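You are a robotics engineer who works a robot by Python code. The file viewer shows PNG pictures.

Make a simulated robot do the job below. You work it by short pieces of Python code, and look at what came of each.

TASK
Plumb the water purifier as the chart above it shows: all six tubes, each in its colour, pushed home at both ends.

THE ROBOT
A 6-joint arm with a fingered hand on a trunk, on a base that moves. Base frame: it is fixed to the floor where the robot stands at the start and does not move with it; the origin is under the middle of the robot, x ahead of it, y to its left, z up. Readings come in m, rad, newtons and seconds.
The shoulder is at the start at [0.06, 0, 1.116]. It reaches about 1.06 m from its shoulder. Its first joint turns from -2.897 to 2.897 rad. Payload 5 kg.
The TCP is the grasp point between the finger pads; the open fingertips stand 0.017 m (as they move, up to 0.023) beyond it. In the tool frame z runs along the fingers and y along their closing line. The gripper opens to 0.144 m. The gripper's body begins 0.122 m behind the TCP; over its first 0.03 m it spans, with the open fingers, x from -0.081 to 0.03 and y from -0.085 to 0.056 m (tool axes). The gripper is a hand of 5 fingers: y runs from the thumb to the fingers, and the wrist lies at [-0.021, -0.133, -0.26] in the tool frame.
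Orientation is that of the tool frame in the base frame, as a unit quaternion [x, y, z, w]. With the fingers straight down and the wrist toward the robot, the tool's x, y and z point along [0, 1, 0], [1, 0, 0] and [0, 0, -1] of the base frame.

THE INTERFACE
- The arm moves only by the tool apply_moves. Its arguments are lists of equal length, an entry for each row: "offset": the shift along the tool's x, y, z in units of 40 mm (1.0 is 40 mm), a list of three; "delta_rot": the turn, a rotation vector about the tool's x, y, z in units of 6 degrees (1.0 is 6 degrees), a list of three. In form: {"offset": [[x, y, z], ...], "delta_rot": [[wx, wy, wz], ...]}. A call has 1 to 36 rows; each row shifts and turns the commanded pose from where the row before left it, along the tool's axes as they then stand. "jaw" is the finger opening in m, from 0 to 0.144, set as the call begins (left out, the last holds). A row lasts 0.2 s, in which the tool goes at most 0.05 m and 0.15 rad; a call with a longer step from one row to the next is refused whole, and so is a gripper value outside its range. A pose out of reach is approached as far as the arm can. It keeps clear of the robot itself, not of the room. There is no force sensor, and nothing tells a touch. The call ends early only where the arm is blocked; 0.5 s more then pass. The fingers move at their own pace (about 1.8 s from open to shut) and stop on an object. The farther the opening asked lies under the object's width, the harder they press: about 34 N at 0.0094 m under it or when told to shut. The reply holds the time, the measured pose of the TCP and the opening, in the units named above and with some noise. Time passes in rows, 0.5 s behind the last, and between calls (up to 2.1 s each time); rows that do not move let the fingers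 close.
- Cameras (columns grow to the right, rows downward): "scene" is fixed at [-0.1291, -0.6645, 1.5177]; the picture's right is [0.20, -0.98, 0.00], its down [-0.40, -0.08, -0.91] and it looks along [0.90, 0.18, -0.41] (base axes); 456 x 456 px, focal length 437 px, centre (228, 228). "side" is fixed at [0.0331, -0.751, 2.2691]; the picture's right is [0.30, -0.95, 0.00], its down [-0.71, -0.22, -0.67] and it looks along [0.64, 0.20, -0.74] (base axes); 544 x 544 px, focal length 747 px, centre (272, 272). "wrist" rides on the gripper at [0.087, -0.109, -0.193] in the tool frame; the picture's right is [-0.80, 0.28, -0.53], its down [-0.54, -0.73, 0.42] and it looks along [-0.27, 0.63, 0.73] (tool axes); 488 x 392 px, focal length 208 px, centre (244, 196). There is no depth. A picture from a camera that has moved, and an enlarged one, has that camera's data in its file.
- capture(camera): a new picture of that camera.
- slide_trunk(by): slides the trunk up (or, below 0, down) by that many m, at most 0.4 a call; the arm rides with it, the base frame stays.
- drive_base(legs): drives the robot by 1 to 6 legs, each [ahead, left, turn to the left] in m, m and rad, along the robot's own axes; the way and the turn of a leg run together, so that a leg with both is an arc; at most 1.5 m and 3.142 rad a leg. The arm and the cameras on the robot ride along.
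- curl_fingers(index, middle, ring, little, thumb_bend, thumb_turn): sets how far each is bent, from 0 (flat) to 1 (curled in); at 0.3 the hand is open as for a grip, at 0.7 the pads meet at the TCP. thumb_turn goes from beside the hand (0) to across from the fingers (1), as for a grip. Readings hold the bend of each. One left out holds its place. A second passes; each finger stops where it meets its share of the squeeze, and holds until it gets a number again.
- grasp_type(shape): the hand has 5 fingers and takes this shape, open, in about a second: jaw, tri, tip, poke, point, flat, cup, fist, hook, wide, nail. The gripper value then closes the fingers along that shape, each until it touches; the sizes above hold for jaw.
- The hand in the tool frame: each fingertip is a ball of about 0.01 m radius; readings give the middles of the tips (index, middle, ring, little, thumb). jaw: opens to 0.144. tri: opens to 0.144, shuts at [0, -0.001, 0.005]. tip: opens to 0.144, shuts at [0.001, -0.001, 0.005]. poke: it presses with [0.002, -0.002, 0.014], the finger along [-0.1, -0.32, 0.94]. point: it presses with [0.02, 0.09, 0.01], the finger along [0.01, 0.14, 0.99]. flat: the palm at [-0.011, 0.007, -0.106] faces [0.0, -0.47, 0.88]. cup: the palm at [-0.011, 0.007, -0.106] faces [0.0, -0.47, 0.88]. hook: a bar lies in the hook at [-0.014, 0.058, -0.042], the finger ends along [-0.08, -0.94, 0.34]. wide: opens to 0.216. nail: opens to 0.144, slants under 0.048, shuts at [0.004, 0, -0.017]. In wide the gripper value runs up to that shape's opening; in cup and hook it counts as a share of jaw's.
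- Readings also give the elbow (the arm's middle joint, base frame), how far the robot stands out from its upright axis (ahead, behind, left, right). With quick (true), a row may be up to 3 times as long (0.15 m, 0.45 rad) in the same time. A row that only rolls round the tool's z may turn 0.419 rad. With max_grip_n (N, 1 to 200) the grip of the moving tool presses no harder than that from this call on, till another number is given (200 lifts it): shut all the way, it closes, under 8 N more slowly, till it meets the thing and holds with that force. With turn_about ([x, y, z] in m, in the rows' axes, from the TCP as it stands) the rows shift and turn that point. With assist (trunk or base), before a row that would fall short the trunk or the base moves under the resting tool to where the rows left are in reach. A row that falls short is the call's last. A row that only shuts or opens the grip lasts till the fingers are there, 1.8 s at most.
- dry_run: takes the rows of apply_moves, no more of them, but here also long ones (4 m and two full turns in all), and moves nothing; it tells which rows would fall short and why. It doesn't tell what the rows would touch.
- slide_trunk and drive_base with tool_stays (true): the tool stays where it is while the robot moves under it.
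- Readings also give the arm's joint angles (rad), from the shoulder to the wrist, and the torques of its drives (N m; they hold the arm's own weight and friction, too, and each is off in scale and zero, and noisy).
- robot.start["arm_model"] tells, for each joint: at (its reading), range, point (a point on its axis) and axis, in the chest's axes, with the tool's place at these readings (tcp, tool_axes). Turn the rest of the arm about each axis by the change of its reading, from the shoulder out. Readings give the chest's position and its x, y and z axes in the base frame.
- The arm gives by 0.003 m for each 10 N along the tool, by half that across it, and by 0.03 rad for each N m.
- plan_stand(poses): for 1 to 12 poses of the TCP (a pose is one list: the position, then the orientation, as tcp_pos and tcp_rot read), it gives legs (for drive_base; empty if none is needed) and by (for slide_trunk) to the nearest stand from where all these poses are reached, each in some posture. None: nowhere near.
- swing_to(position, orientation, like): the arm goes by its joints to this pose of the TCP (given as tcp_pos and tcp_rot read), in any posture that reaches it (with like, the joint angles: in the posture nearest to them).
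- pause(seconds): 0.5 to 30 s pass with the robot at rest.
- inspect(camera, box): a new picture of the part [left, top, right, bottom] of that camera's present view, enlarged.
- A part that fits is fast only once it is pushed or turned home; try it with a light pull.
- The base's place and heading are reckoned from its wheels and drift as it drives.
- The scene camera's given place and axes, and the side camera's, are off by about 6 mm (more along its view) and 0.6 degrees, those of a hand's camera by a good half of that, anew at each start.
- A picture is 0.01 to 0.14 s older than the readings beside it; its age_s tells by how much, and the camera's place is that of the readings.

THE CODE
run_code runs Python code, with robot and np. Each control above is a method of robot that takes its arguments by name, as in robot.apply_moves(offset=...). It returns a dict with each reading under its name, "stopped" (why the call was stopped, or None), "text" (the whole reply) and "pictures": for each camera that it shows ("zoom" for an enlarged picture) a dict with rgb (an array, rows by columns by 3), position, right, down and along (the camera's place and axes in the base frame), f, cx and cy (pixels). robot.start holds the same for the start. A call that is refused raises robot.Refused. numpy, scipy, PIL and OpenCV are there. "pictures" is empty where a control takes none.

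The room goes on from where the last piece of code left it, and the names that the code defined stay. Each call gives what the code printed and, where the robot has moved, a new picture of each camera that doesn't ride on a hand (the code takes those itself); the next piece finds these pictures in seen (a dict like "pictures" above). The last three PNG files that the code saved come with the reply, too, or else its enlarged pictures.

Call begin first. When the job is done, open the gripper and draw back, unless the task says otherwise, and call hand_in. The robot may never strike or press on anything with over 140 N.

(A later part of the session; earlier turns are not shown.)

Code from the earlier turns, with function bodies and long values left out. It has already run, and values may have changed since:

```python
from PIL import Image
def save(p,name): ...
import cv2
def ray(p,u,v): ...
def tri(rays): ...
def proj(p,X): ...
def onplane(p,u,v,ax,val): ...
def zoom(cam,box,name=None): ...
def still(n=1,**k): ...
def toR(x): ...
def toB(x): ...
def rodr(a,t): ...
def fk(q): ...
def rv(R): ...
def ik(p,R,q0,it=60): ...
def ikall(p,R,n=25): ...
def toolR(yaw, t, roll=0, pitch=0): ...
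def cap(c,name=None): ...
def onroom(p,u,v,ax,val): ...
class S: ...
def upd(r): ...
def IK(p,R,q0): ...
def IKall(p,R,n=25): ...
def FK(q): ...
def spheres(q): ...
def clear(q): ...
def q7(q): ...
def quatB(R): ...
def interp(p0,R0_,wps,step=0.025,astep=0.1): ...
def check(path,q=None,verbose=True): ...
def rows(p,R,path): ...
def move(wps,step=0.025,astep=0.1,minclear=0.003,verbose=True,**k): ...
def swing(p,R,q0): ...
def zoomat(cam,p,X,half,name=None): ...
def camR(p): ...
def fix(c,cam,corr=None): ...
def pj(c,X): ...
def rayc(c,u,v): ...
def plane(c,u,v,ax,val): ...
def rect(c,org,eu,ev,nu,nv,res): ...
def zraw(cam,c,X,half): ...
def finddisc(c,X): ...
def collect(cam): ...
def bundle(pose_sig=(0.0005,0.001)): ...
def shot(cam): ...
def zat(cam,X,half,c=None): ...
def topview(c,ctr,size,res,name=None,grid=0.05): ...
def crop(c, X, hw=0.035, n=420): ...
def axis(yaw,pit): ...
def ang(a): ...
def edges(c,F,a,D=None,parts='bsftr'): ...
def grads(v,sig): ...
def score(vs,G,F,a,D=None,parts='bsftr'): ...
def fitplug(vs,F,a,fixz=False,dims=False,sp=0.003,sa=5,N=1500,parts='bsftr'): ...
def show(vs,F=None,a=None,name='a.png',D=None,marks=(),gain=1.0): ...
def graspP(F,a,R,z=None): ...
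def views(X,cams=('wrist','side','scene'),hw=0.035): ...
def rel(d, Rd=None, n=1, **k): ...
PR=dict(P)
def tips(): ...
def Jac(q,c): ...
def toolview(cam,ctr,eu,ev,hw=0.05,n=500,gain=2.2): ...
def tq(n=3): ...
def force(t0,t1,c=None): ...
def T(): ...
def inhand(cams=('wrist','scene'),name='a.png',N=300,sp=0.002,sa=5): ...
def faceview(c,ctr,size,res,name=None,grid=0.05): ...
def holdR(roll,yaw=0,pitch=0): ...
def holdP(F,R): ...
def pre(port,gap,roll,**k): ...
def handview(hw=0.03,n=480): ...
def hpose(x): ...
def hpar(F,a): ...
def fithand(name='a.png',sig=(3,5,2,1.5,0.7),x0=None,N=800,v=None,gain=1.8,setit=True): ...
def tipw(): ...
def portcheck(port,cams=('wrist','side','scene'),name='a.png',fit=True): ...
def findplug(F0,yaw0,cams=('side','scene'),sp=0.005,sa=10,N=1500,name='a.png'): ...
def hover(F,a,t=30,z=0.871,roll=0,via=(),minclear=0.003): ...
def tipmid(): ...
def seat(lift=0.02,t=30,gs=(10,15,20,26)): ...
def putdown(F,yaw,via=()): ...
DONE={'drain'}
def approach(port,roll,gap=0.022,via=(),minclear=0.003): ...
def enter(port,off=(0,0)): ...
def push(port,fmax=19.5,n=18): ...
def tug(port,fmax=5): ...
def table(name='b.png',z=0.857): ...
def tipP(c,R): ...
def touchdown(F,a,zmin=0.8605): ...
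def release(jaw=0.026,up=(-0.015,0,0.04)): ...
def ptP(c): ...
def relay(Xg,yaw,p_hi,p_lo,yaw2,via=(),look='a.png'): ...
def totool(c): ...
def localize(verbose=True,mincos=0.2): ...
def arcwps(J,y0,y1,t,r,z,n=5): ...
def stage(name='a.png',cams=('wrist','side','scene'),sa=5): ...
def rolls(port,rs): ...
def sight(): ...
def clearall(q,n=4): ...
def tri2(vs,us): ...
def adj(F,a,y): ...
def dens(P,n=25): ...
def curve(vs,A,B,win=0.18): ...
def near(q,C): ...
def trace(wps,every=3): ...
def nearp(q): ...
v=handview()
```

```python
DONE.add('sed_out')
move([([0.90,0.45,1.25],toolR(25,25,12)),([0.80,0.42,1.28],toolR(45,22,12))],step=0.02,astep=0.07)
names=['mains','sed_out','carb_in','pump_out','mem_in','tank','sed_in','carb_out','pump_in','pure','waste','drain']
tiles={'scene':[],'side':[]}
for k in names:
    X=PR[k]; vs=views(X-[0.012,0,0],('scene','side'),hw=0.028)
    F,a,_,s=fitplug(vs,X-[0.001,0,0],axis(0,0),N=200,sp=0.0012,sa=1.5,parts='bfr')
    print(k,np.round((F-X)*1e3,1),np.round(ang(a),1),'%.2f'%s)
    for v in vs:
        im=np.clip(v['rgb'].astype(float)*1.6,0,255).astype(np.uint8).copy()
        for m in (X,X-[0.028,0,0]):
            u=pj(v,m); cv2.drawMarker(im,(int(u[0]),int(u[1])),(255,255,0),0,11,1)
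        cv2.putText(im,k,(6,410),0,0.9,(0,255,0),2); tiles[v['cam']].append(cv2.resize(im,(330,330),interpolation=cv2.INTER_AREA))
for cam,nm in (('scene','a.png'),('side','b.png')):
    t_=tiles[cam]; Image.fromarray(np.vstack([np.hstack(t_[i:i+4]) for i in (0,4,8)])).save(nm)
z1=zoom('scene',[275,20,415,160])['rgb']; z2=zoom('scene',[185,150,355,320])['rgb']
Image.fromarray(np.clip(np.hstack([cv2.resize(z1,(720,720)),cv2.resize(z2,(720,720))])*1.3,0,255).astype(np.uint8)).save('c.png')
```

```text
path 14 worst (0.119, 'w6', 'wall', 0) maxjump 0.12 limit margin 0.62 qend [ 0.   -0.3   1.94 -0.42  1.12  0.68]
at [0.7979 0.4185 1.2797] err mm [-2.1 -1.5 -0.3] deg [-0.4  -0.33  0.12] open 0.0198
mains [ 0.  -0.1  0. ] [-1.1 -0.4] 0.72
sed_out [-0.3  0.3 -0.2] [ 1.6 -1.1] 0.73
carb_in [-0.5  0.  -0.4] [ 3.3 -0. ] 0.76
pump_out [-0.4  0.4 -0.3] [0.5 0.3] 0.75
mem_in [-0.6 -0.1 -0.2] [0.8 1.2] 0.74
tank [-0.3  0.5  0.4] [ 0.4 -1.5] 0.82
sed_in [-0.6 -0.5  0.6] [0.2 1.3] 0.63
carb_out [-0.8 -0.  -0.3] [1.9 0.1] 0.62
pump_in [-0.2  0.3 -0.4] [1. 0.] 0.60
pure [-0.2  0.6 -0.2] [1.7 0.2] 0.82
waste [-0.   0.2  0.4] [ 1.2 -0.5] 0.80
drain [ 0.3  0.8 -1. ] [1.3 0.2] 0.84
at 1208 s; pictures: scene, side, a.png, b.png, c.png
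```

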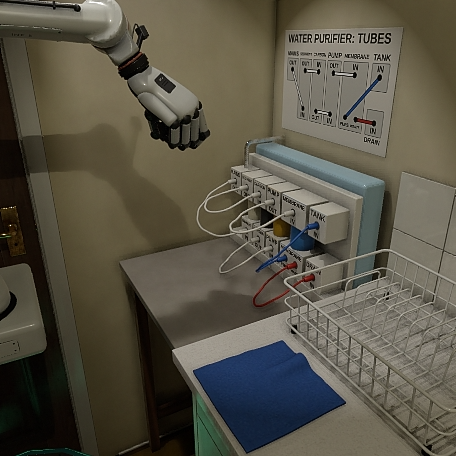

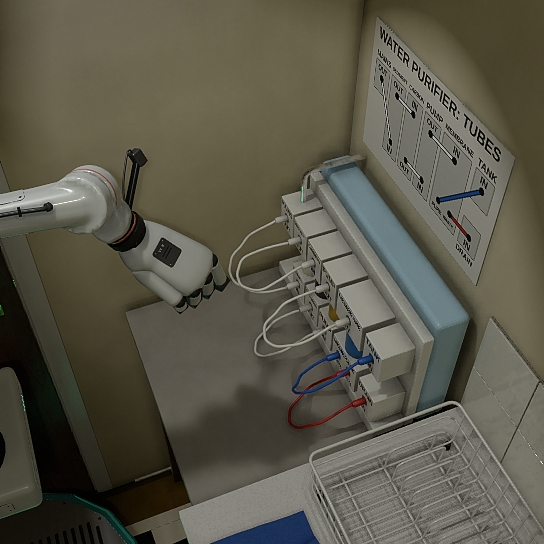

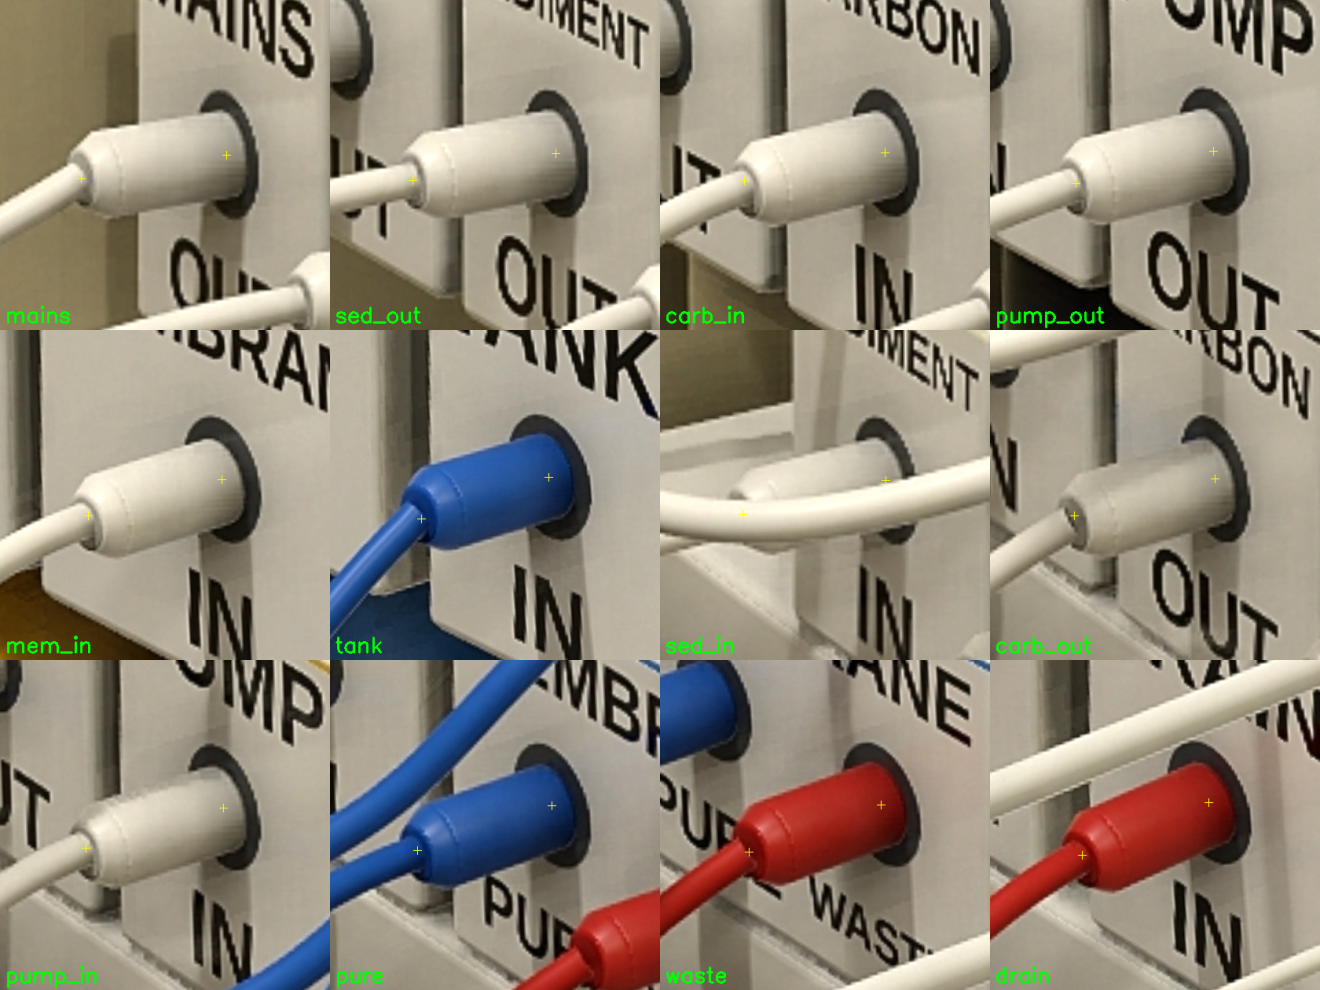

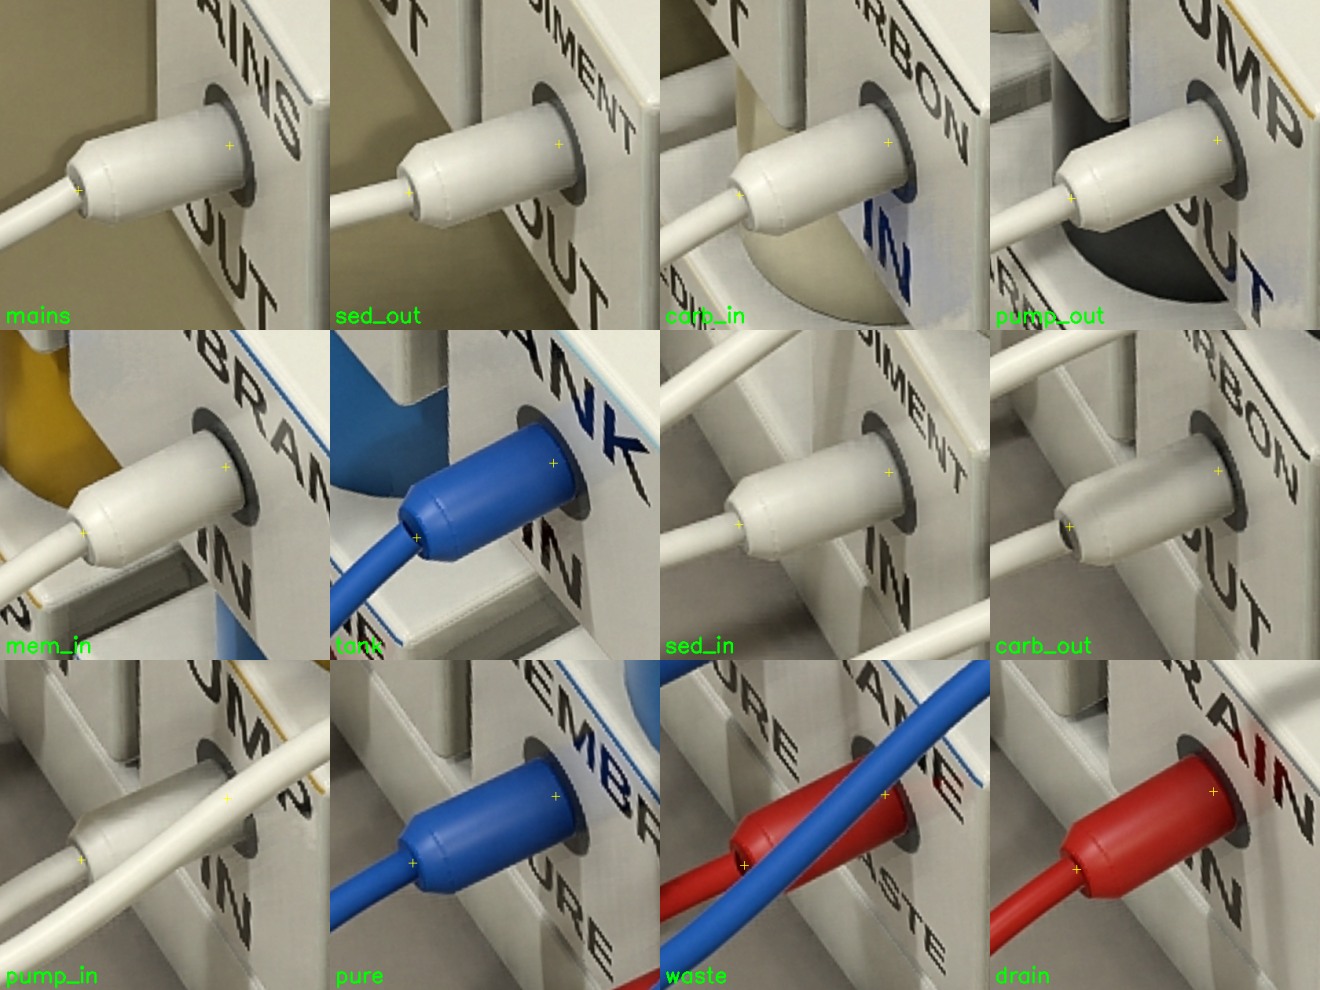

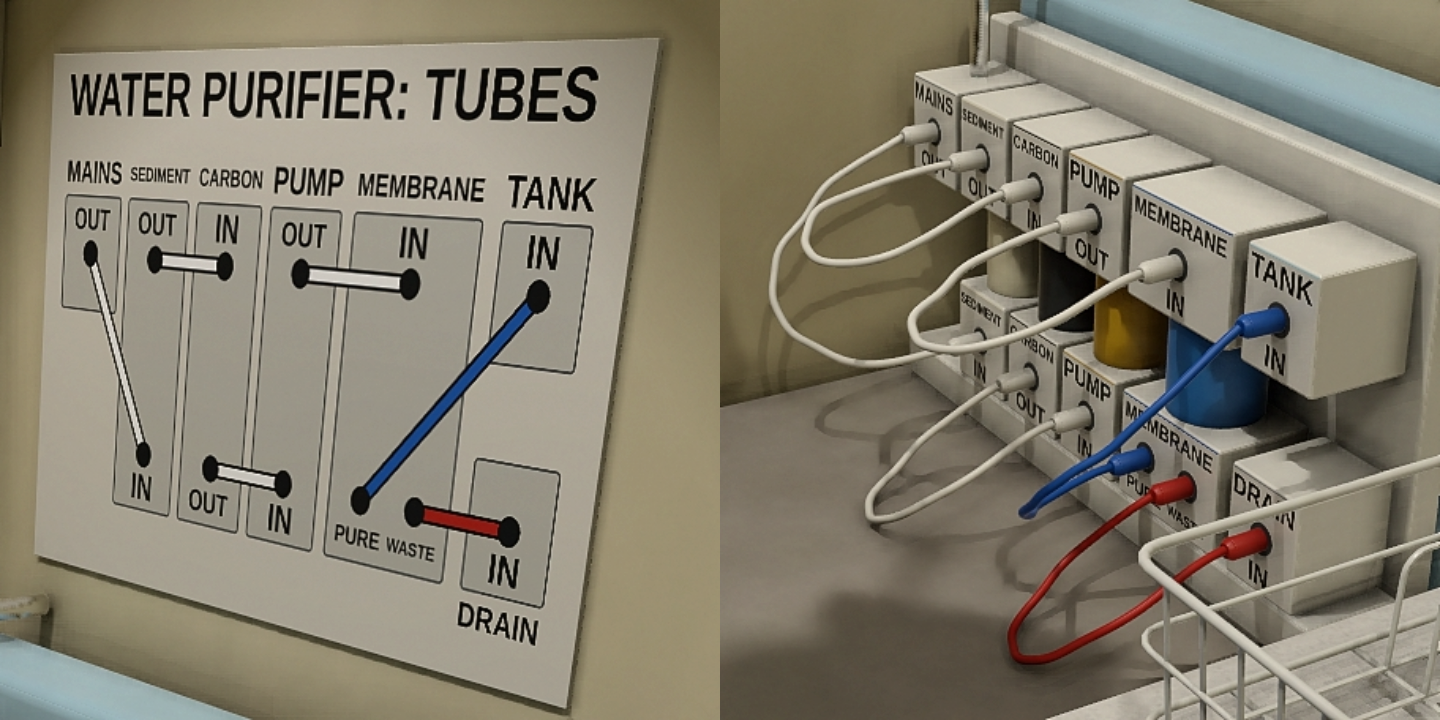

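```python
R=toolR(0,3,5); camo=R@np.array([0.087,-0.109,-0.193]); p=np.array([1.094,0.39,0])-camo; p[2]=1.125; print(p,camo)
move([([0.92,0.36,1.22],toolR(20,15,8)),(p+[0,0,0.04],R),(p,R)],step=0.02,astep=0.07)
ims=[]
for k in ('pump_out','mem_in','tank'):
    v=views(PR[k]-[0.008,0,0],('wrist',),hw=0.022)[0]; print(k,np.round(v['o'],4)); ims.append(v)
show(ims,None,None,'a.png',gain=1.3)
```

```text
[1.0172 0.2986 1.125 ] [0.0768 0.0914 0.206 ]
path 18 worst (0.074, 'idx1', 'blocks', 17) maxjump 0.14 limit margin 0.64 qend [-0.02  0.69  1.05 -1.07  1.67  1.2 ]
at [1.0169 0.3015 1.1227] err mm [-0.3  2.9 -2.3] deg [0.18 0.37 0.01] open 0.0198
pump_out [1.0961 0.3907 1.3287]
mem_in [1.0961 0.3907 1.3287]
tank [1.0961 0.3907 1.3287]
at 1212 s; pictures: scene, side, a.png
```

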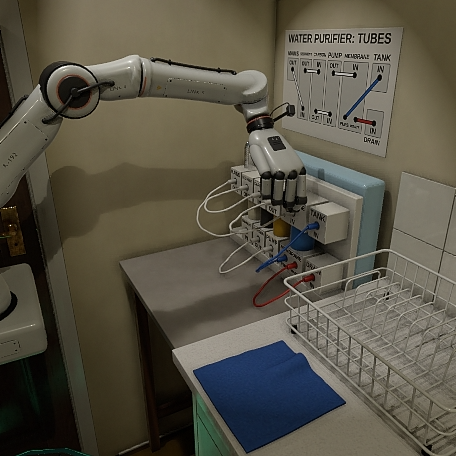

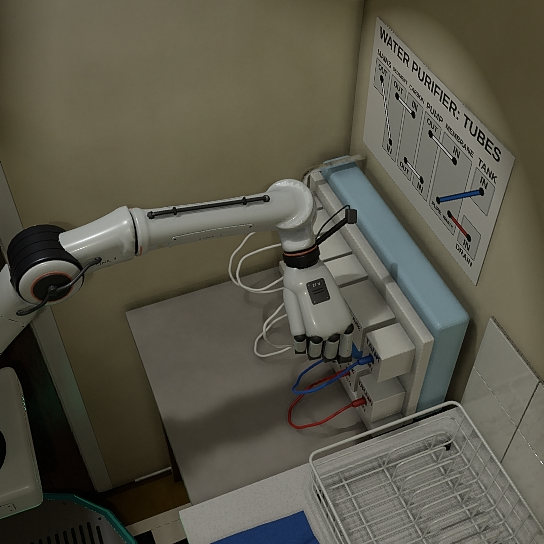

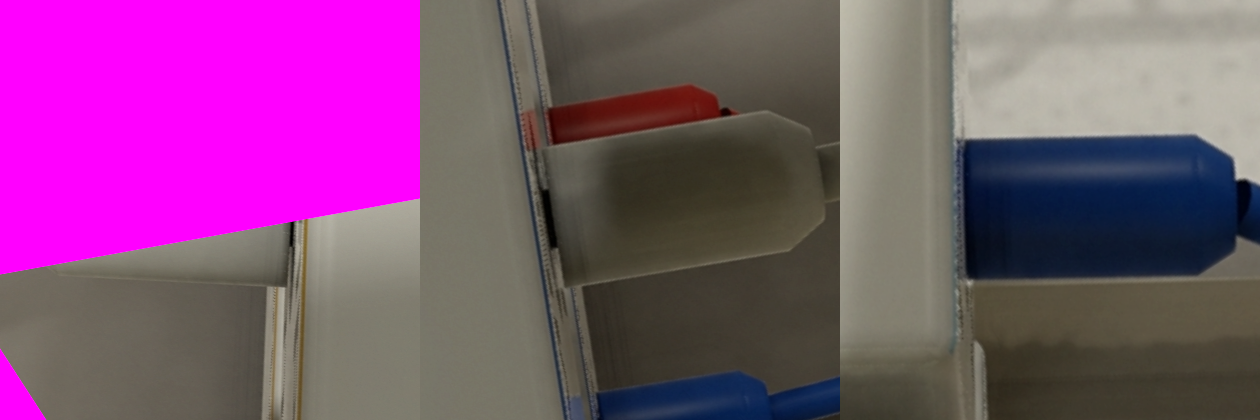

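```python
def gapview(k,hw=0.012):
    c=shot('wrist'); X=PR[k]-[0.003,0,0]; L=np.linalg.norm(X-c['o'])
    z=zat('wrist',X,41,c)
    # resample onto the horizontal plane through the port axis: +X up, +Y left
    n=300; g=np.linspace(hw,-hw,n); P=np.stack([X[0]+g[:,None]*0.5+0*g[None,:],X[1]+g[None,:]+0*g[:,None],np.full((n,n),X[2])],-1)
    u=pj(z,P).astype(np.float32); im=cv2.remap(np.ascontiguousarray(z['rgb']),u[...,0],u[...,1],cv2.INTER_CUBIC,borderValue=(255,0,255))
    im=np.clip(im*min(3.0,150/max(1,np.percentile(im,60))),0,255).astype(np.uint8).copy()
    cv2.putText(im,k,(4,292),0,0.7,(0,255,0),2); cv2.line(im,(290,200),(290,225),(0,255,0),2); return im
G_={k:gapview(k) for k in ('mem_in','tank','pure','waste','drain')}
R=toolR(0,6,16); camo=R@np.array([0.087,-0.109,-0.193])
p=np.array([1.096,0.52,0])-camo; p[2]=1.135; print(p)
move([(p,R)],step=0.02,astep=0.07); print(shot('wrist')['o'])
for k in ('pump_out','carb_in','pump_in','carb_out'): G_[k]=gapview(k)
R=toolR(0,12,32); camo=R@np.array([0.087,-0.109,-0.193]); p=np.array([1.096,0.64,0])-camo; p[2]=1.14; print(p)
print(check(interp(S.p,S.R,[(p,R)],0.02,0.07)))
t_=list(G_.values()); t_+=[np.zeros_like(t_[0])]*(10-len(t_)); Image.fromarray(np.vstack([np.hstack(t_[:5]),np.hstack(t_[5:])])).save('a.png')
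```

```text
[1.0297 0.4706 1.135 ]
path 9 worst (0.064, 'idx1', 'blocks', 8) maxjump 0.02 limit margin 0.89 qend [-0.2   0.73  0.92 -0.93  1.79  1.29]
at [1.0293 0.4701 1.1352] err mm [-0.3 -0.5  0.2] deg [-0.06 -0.    0.04] open 0.0198
[1.0946 0.5219 1.3612]
[1.051  0.6572 1.14  ]
path 10 worst (0.044, 'idx1', 'blocks', 9) maxjump 0.03 limit margin 0.67 qend [-0.35  0.85  0.71 -0.69  1.75  1.5 ]
(np.True_, (0.044, 'idx1', 'blocks', 9), array([-0.3531,  0.8502,  0.7095, -0.689 ,  1.7528,  1.5045]))
at 1214 s; pictures: scene, side, a.png
```

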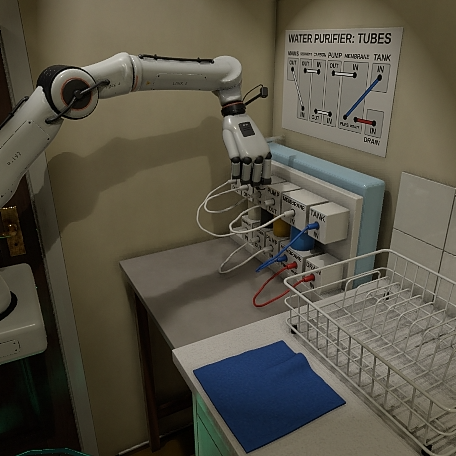

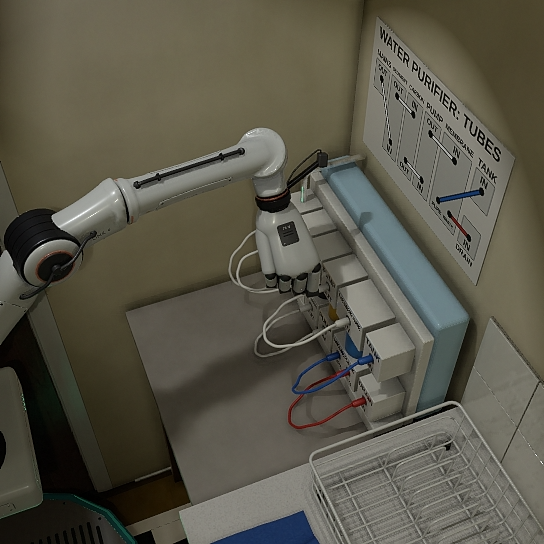

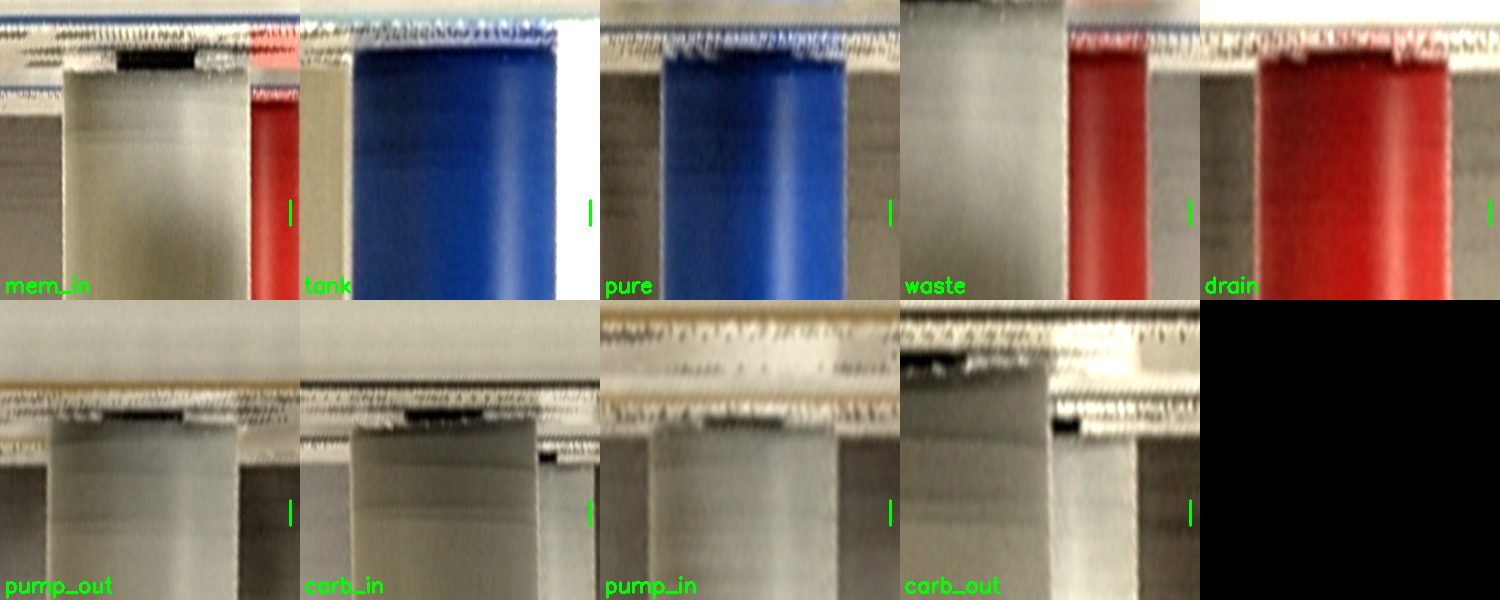

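```python
def regrip(port,roll,via=(),off=0.0007):
    S.Fh,S.ah=hpose([17,20,0,0.5,-0.3]); R=holdR(roll); p=holdP(PR[port]-[off,0,0],R)
    up=-R[:,2]*0+np.array([-0.008,-0.035*np.sin(np.radians(roll)),0.035*np.cos(np.radians(roll))])
    move(list(via)+[(p+up,R)],step=0.015,astep=0.06,jaw=0.026); move([(p,R)],step=0.006,minclear=0.0)
    for i in range(2): rel((p-S.p)*0.7)
    v=handview(); show([v],S.Fh,S.ah,'b.png',gain=2.4); print(np.round((p-S.p)*1e3,1))
regrip('mem_in',8,via=[([1.02,0.40,1.15],toolR(0,15,10))])
```

```text
path 11 worst (0.017, 'idx1', 'blocks', 10) maxjump 0.08 limit margin 0.97 qend [-0.1   0.66  1.19 -0.98  1.31  1.67]
at [1.076  0.3628 1.1009] err mm [ 0.1 -1.2  1. ] deg [-0. -0. -0.] open 0.0249
path 7 worst (0.009, 'idx1', 'blocks', 6) maxjump 0.01 limit margin 1.15 qend [-0.11  0.72  1.19 -0.98  1.26  1.73]
at [1.0841 0.3703 1.0662] err mm [0.2 1.5 0.9] deg [ 0.03 -0.12  0.1 ] open 0.0249
[ 1.5 -0.2 -0.6]
at 1219 s; pictures: scene, side, b.png
```

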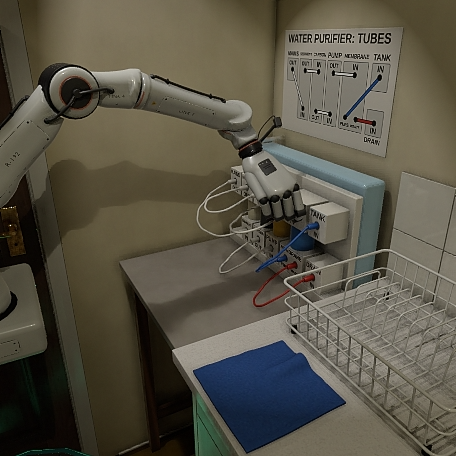

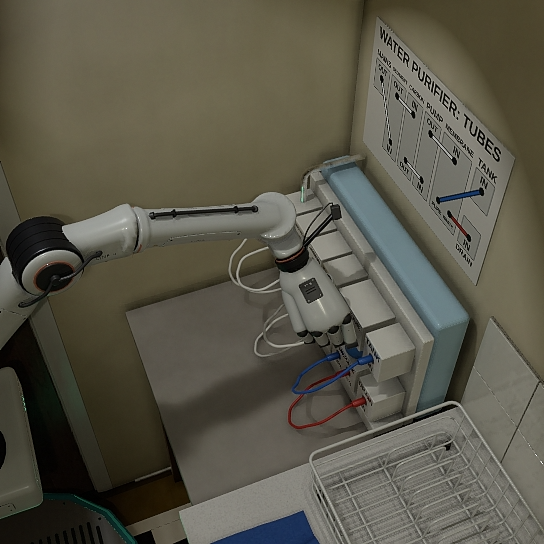

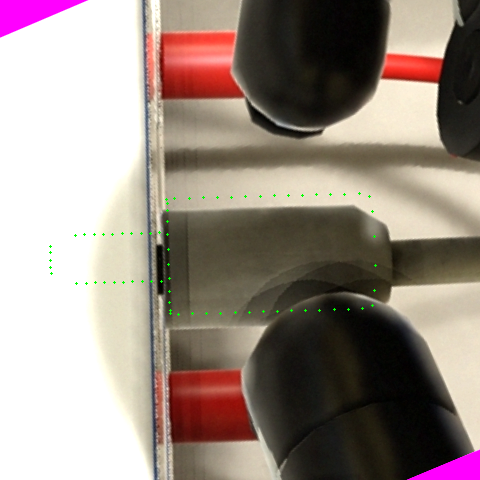

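```python
def repush(port,dy=0.0):
    rel([0,dy,0]); S.t0=T()
    upd(still(1,jaw=0.0,max_grip_n=5)); upd(still(4))
    for g in (14,24): upd(still(6,jaw=0.0,max_grip_n=g))
    print(S.r['opening'],np.round(force(S.t0,T()),1)); v0=handview(); S.t0=T()
    push(port,fmax=18,n=10); v1=handview()
    for i in range(8):
        rel([-0.0015,0,0]); f=force(S.t0,T())
        if f[0]>-4: break
    print('unloaded',np.round(f,1)); upd(still(1,jaw=0.024)); upd(still(3)); v2=handview()
    show([v0,v1,v2],None,None,'b.png',gain=2.2); rel([-0.014,0,0.04],n=5)
repush('mem_in',0.0013)
R=toolR(0,3,5); p=np.array([1.0172,0.2986,1.125]); move([([1.03,0.34,1.135],toolR(0,10,6)),(p,R)],step=0.02,astep=0.07)
Image.fromarray(np.hstack([G_['mem_in'],gapview('mem_in'),gapview('tank')])).save('a.png')
```

```text
0.0045 [-0.2 -1.1  1.1]
push [(11.8, -5.7), (11.9, -8.2), (12.6, -11.3), (13.4, -11.6), (13.7, -15.3), (15.4, -16.8), (17.1, -18.1)] lat [ 0.5 -0.3] [-18.1   0.4  -1. ] open 0.0043
unloaded [-3.3 -0.1  0.1]
path 7 worst (0.031, 'idx1', 'blocks', 0) maxjump 0.07 limit margin 1.02 qend [-0.02  0.69  1.05 -1.07  1.67  1.2 ]
at [1.0149 0.2994 1.1269] err mm [-2.3  0.8  1.9] deg [ 0.12  0.22 -0.  ] open 0.0259
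at 1237 s; pictures: scene, side, b.png, a.png
```

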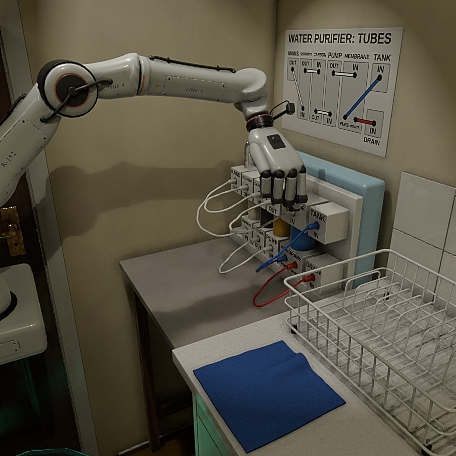

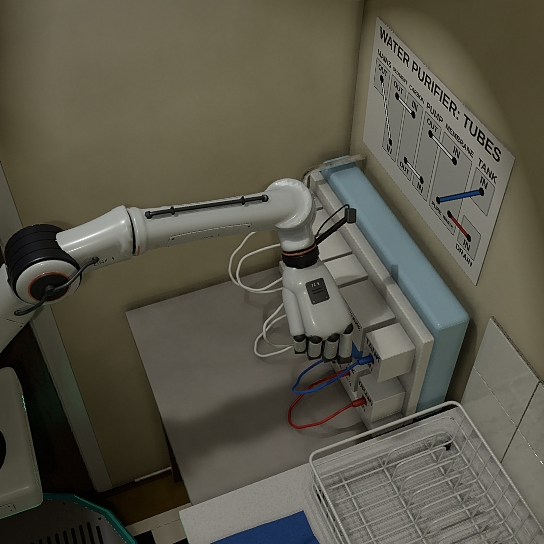

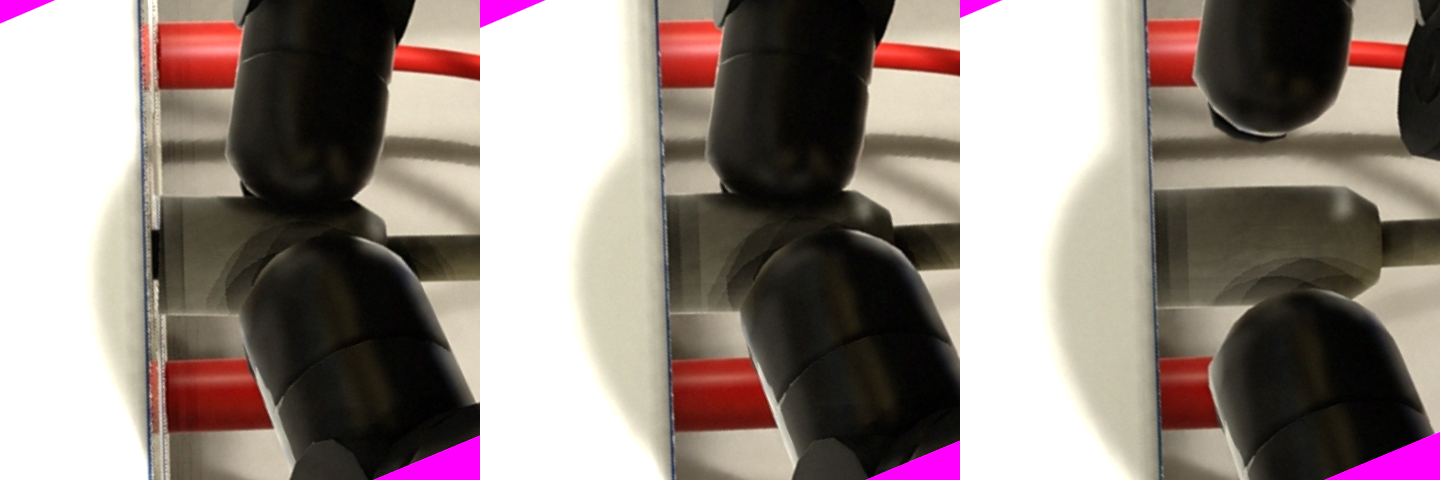

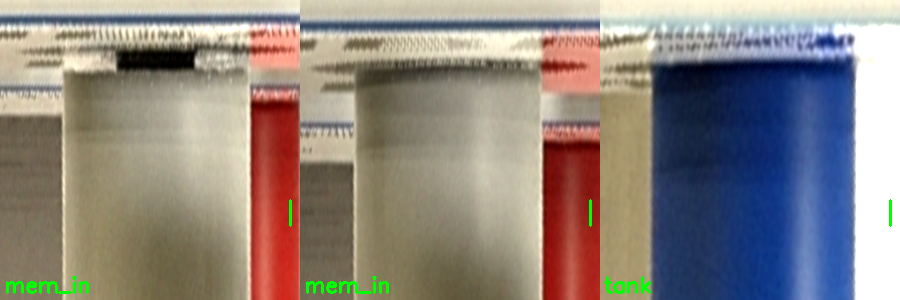

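```python
G_={}
def camat(Y,t,roll,z=1.135,X=1.096):
    R=toolR(0,t,roll); camo=R@np.array([0.087,-0.109,-0.193]); p=np.array([X,Y,0])-camo; p[2]=z
    move([(p,R)],step=0.02,astep=0.07,verbose=False); upd(still(2)); print(np.round(shot('wrist')['o'],4))
camat(0.33,3,5,1.125,1.094)
for k in ('drain','tank'): G_[k]=gapview(k)
camat(0.43,3,5,1.125,1.094)
for k in ('waste','pure','pump_in'): G_[k]=gapview(k)
camat(0.50,5,14,1.13,1.094)
for k in ('pump_out',): G_[k]=gapview(k)
camat(0.59,10,26,1.135,1.095)
for k in ('carb_in','carb_out','sed_out'): G_[k]=gapview(k)
camat(0.665,14,36,1.14,1.095)
for k in ('mains','sed_in'): G_[k]=gapview(k)
t_=list(G_.values()); t_+=[np.zeros_like(t_[0])]*(12-len(t_)); Image.fromarray(np.vstack([np.hstack(t_[i:i+4]) for i in (0,4,8)])).save('a.png')
```

```text
[1.0956 0.3306 1.3319]
[1.0936 0.43   1.3324]
[1.0962 0.4993 1.35  ]
[1.0967 0.5936 1.3679]
[1.0934 0.6663 1.3744]
at 1248 s; pictures: scene, side, a.png
```

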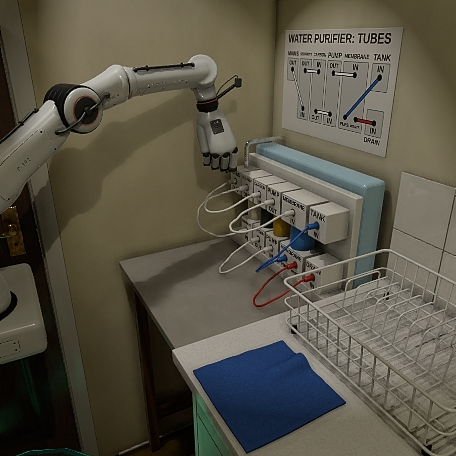

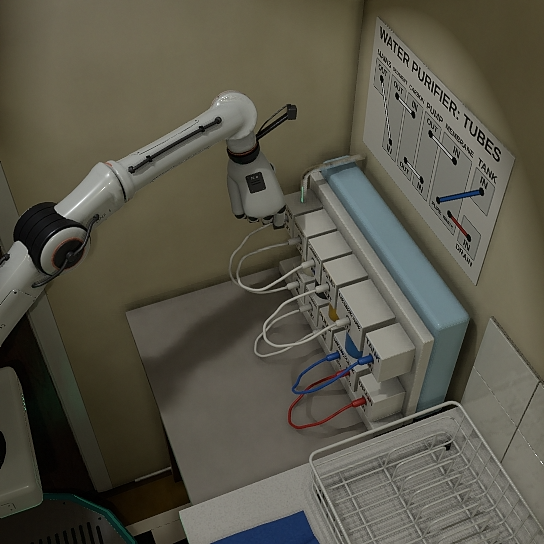

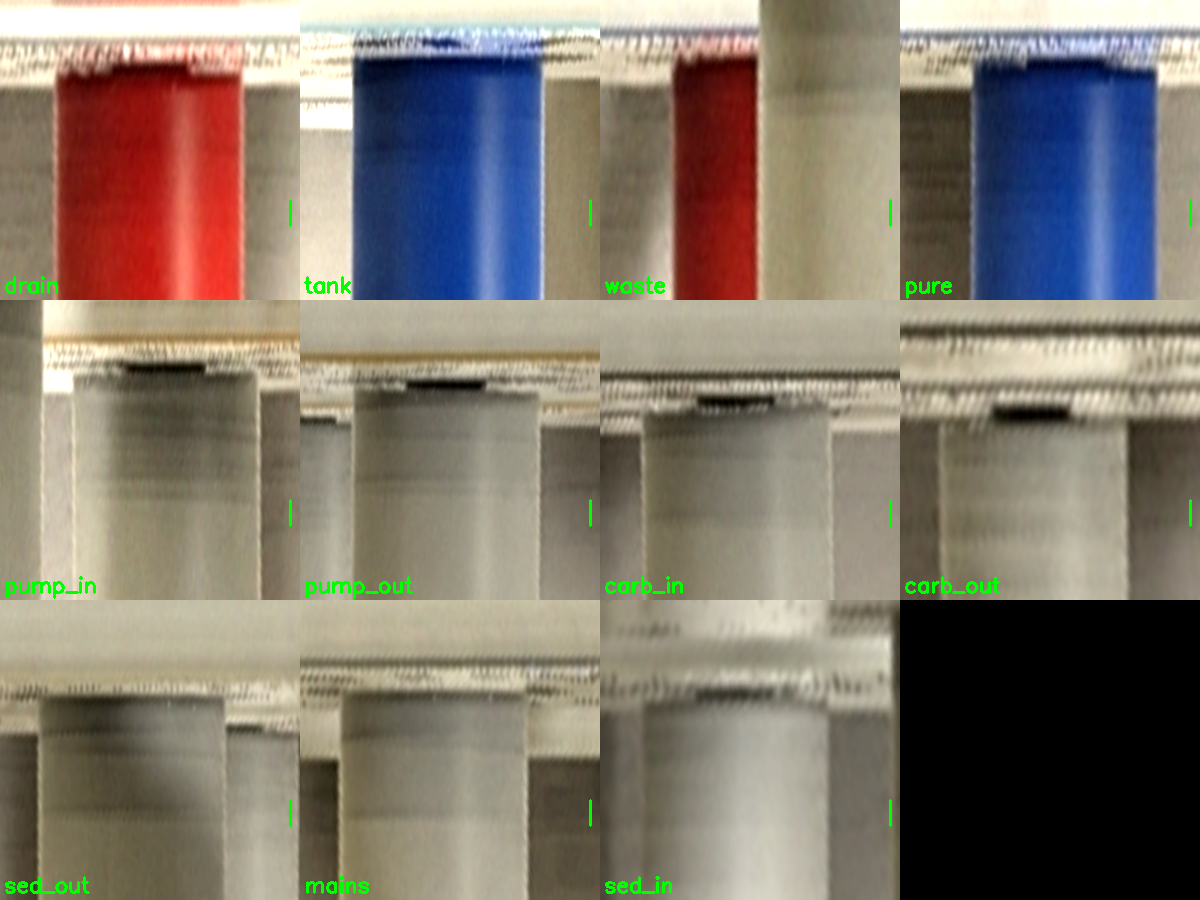

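```python
regrip('mem_in',8,via=[([1.02,0.52,1.17],toolR(0,15,20)),([1.02,0.40,1.15],toolR(0,15,10))],off=0.0)
rel([0,0.0008,0]); S.t0=T()
upd(still(1,jaw=0.0,max_grip_n=5)); upd(still(4))
for g in (14,24,30): upd(still(5,jaw=0.0,max_grip_n=g))
S.t0=T(); v0=handview(); log=[]
for i in range(10):
    rel([-0.001,0,0]); f=force(S.t0,T()); log.append((round(float((tipw()-PR['mem_in'])[0]*1e3),1),round(float(f[0]),1)))
    if f[0]>7.5: break
print(log); v1=handview()
for i in range(8):
    rel([0.001,0,0]); f=force(S.t0,T())
    if f[0]<2: break
upd(still(1,jaw=0.024)); upd(still(3)); v2=handview(); show([v0,v1,v2],None,None,'b.png',gain=2.2)
```

```text
path 28 worst (0.016, 'idx1', 'blocks', 27) maxjump 0.05 limit margin 0.69 qend [-0.1   0.66  1.18 -0.98  1.31  1.67]
at [1.0766 0.3623 1.0986] err mm [-0.1 -1.6 -1.3] deg [0.13 0.44 0.21] open 0.026
path 6 worst (0.008, 'idx1', 'blocks', 5) maxjump 0.01 limit margin 1.14 qend [-0.11  0.72  1.18 -0.98  1.26  1.73]
at [1.0847 0.3693 1.0687] err mm [0.1 0.4 3.4] deg [-0.21 -0.1  -0.04] open 0.0262
[ 1.5 -0.7  0.2]
[(13.4, 2.5), (14.1, 3.1), (14.0, 5.7), (13.6, 9.2)]
at 1271 s; pictures: scene, side, b.png
```

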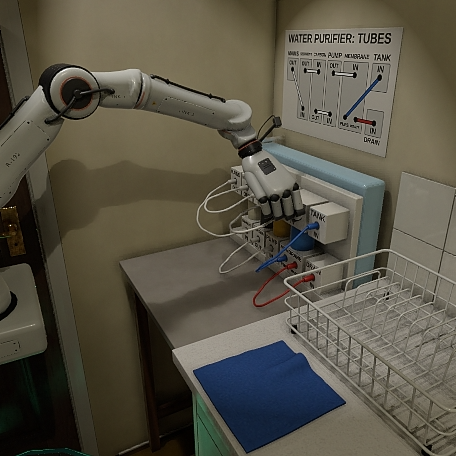

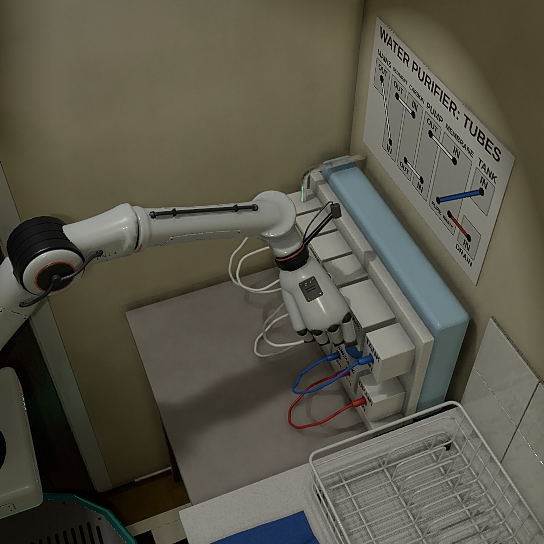

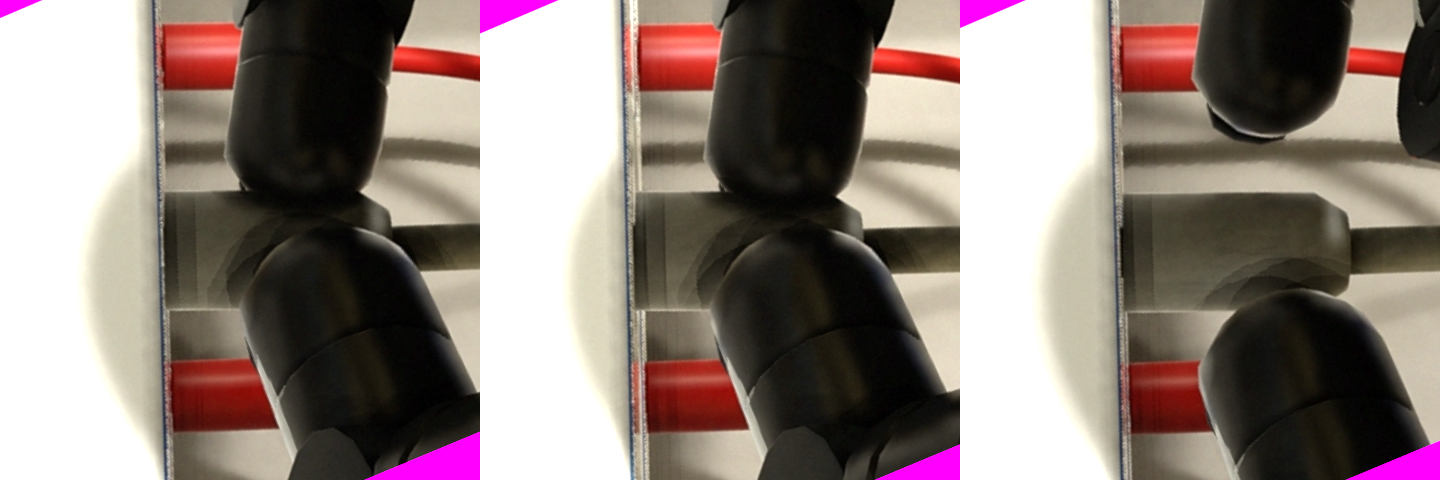

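```python
rel([-0.014,0,0.04],n=5)
R=toolR(0,3,5); p=np.array([1.0172,0.2986,1.125]); move([([1.03,0.34,1.135],toolR(0,10,6)),(p,R)],step=0.02,astep=0.07); upd(still(2)); print(shot('wrist')['o'])
Image.fromarray(np.hstack([gapview('mem_in'),gapview('tank'),gapview('pure'),gapview('drain')])).save('a.png')
```

```text
path 6 worst (0.038, 'idx1', 'blocks', 0) maxjump 0.10 limit margin 1.01 qend [-0.02  0.69  1.04 -1.08  1.68  1.2 ]
at [1.0152 0.297  1.1269] err mm [-2.  -1.6  1.9] deg [ 0.37 -0.29 -0.27] open 0.0246
[1.0927 0.3885 1.3344]
at 1274 s; pictures: scene, side, a.png
```

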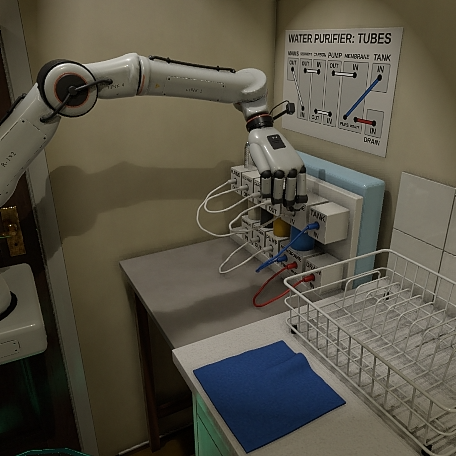

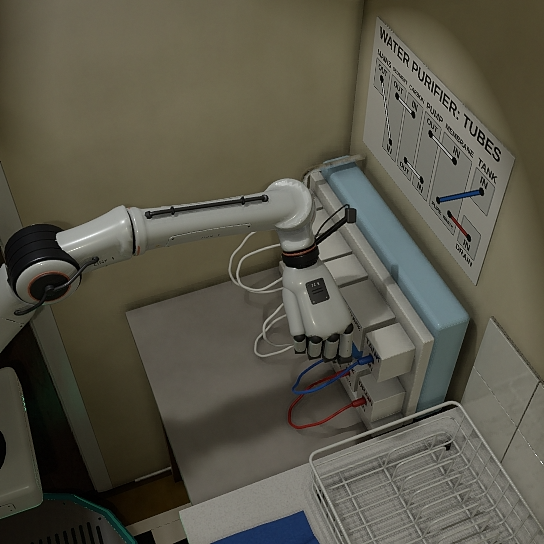

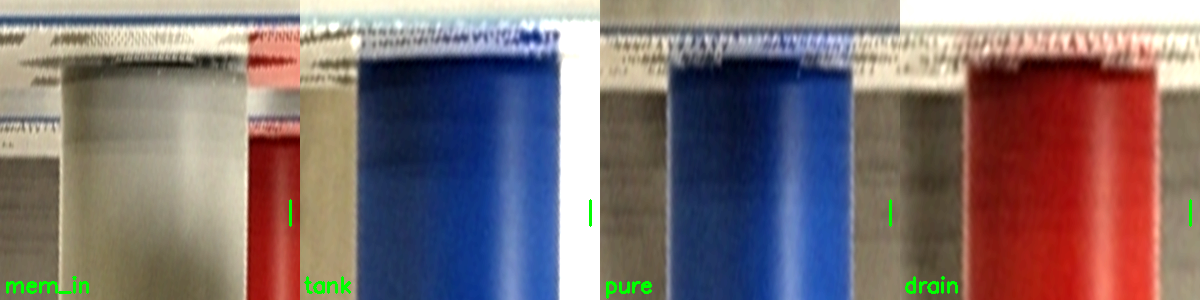

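```python
move([([0.92,0.36,1.2],toolR(20,15,8)),([0.80,0.36,1.25],toolR(45,22,12))],step=0.02,astep=0.07)
VS=views([1.0,0.56,0.98],('side','scene'),hw=0.19)
big=[dict(v) for v in VS]
ims=[cv2.resize(np.clip(v['rgb']*1.5,0,255).astype(np.uint8),None,fx=1.7,fy=1.7,interpolation=cv2.INTER_CUBIC) for v in VS]
Image.fromarray(np.hstack(ims)).save('a.png'); print(ims[0].shape)
```

```text
path 14 worst (0.092, 'idx1', 'blocks', 0) maxjump 0.14 limit margin 0.57 qend [ 0.18 -0.29  2.   -0.27  1.02  0.5 ]
at [0.8016 0.3601 1.2471] err mm [ 1.6  0.1 -2.9] deg [-0.12  0.18 -0.34] open 0.0246
(714, 714, 3)
at 1278 s; pictures: scene, side, a.png
```

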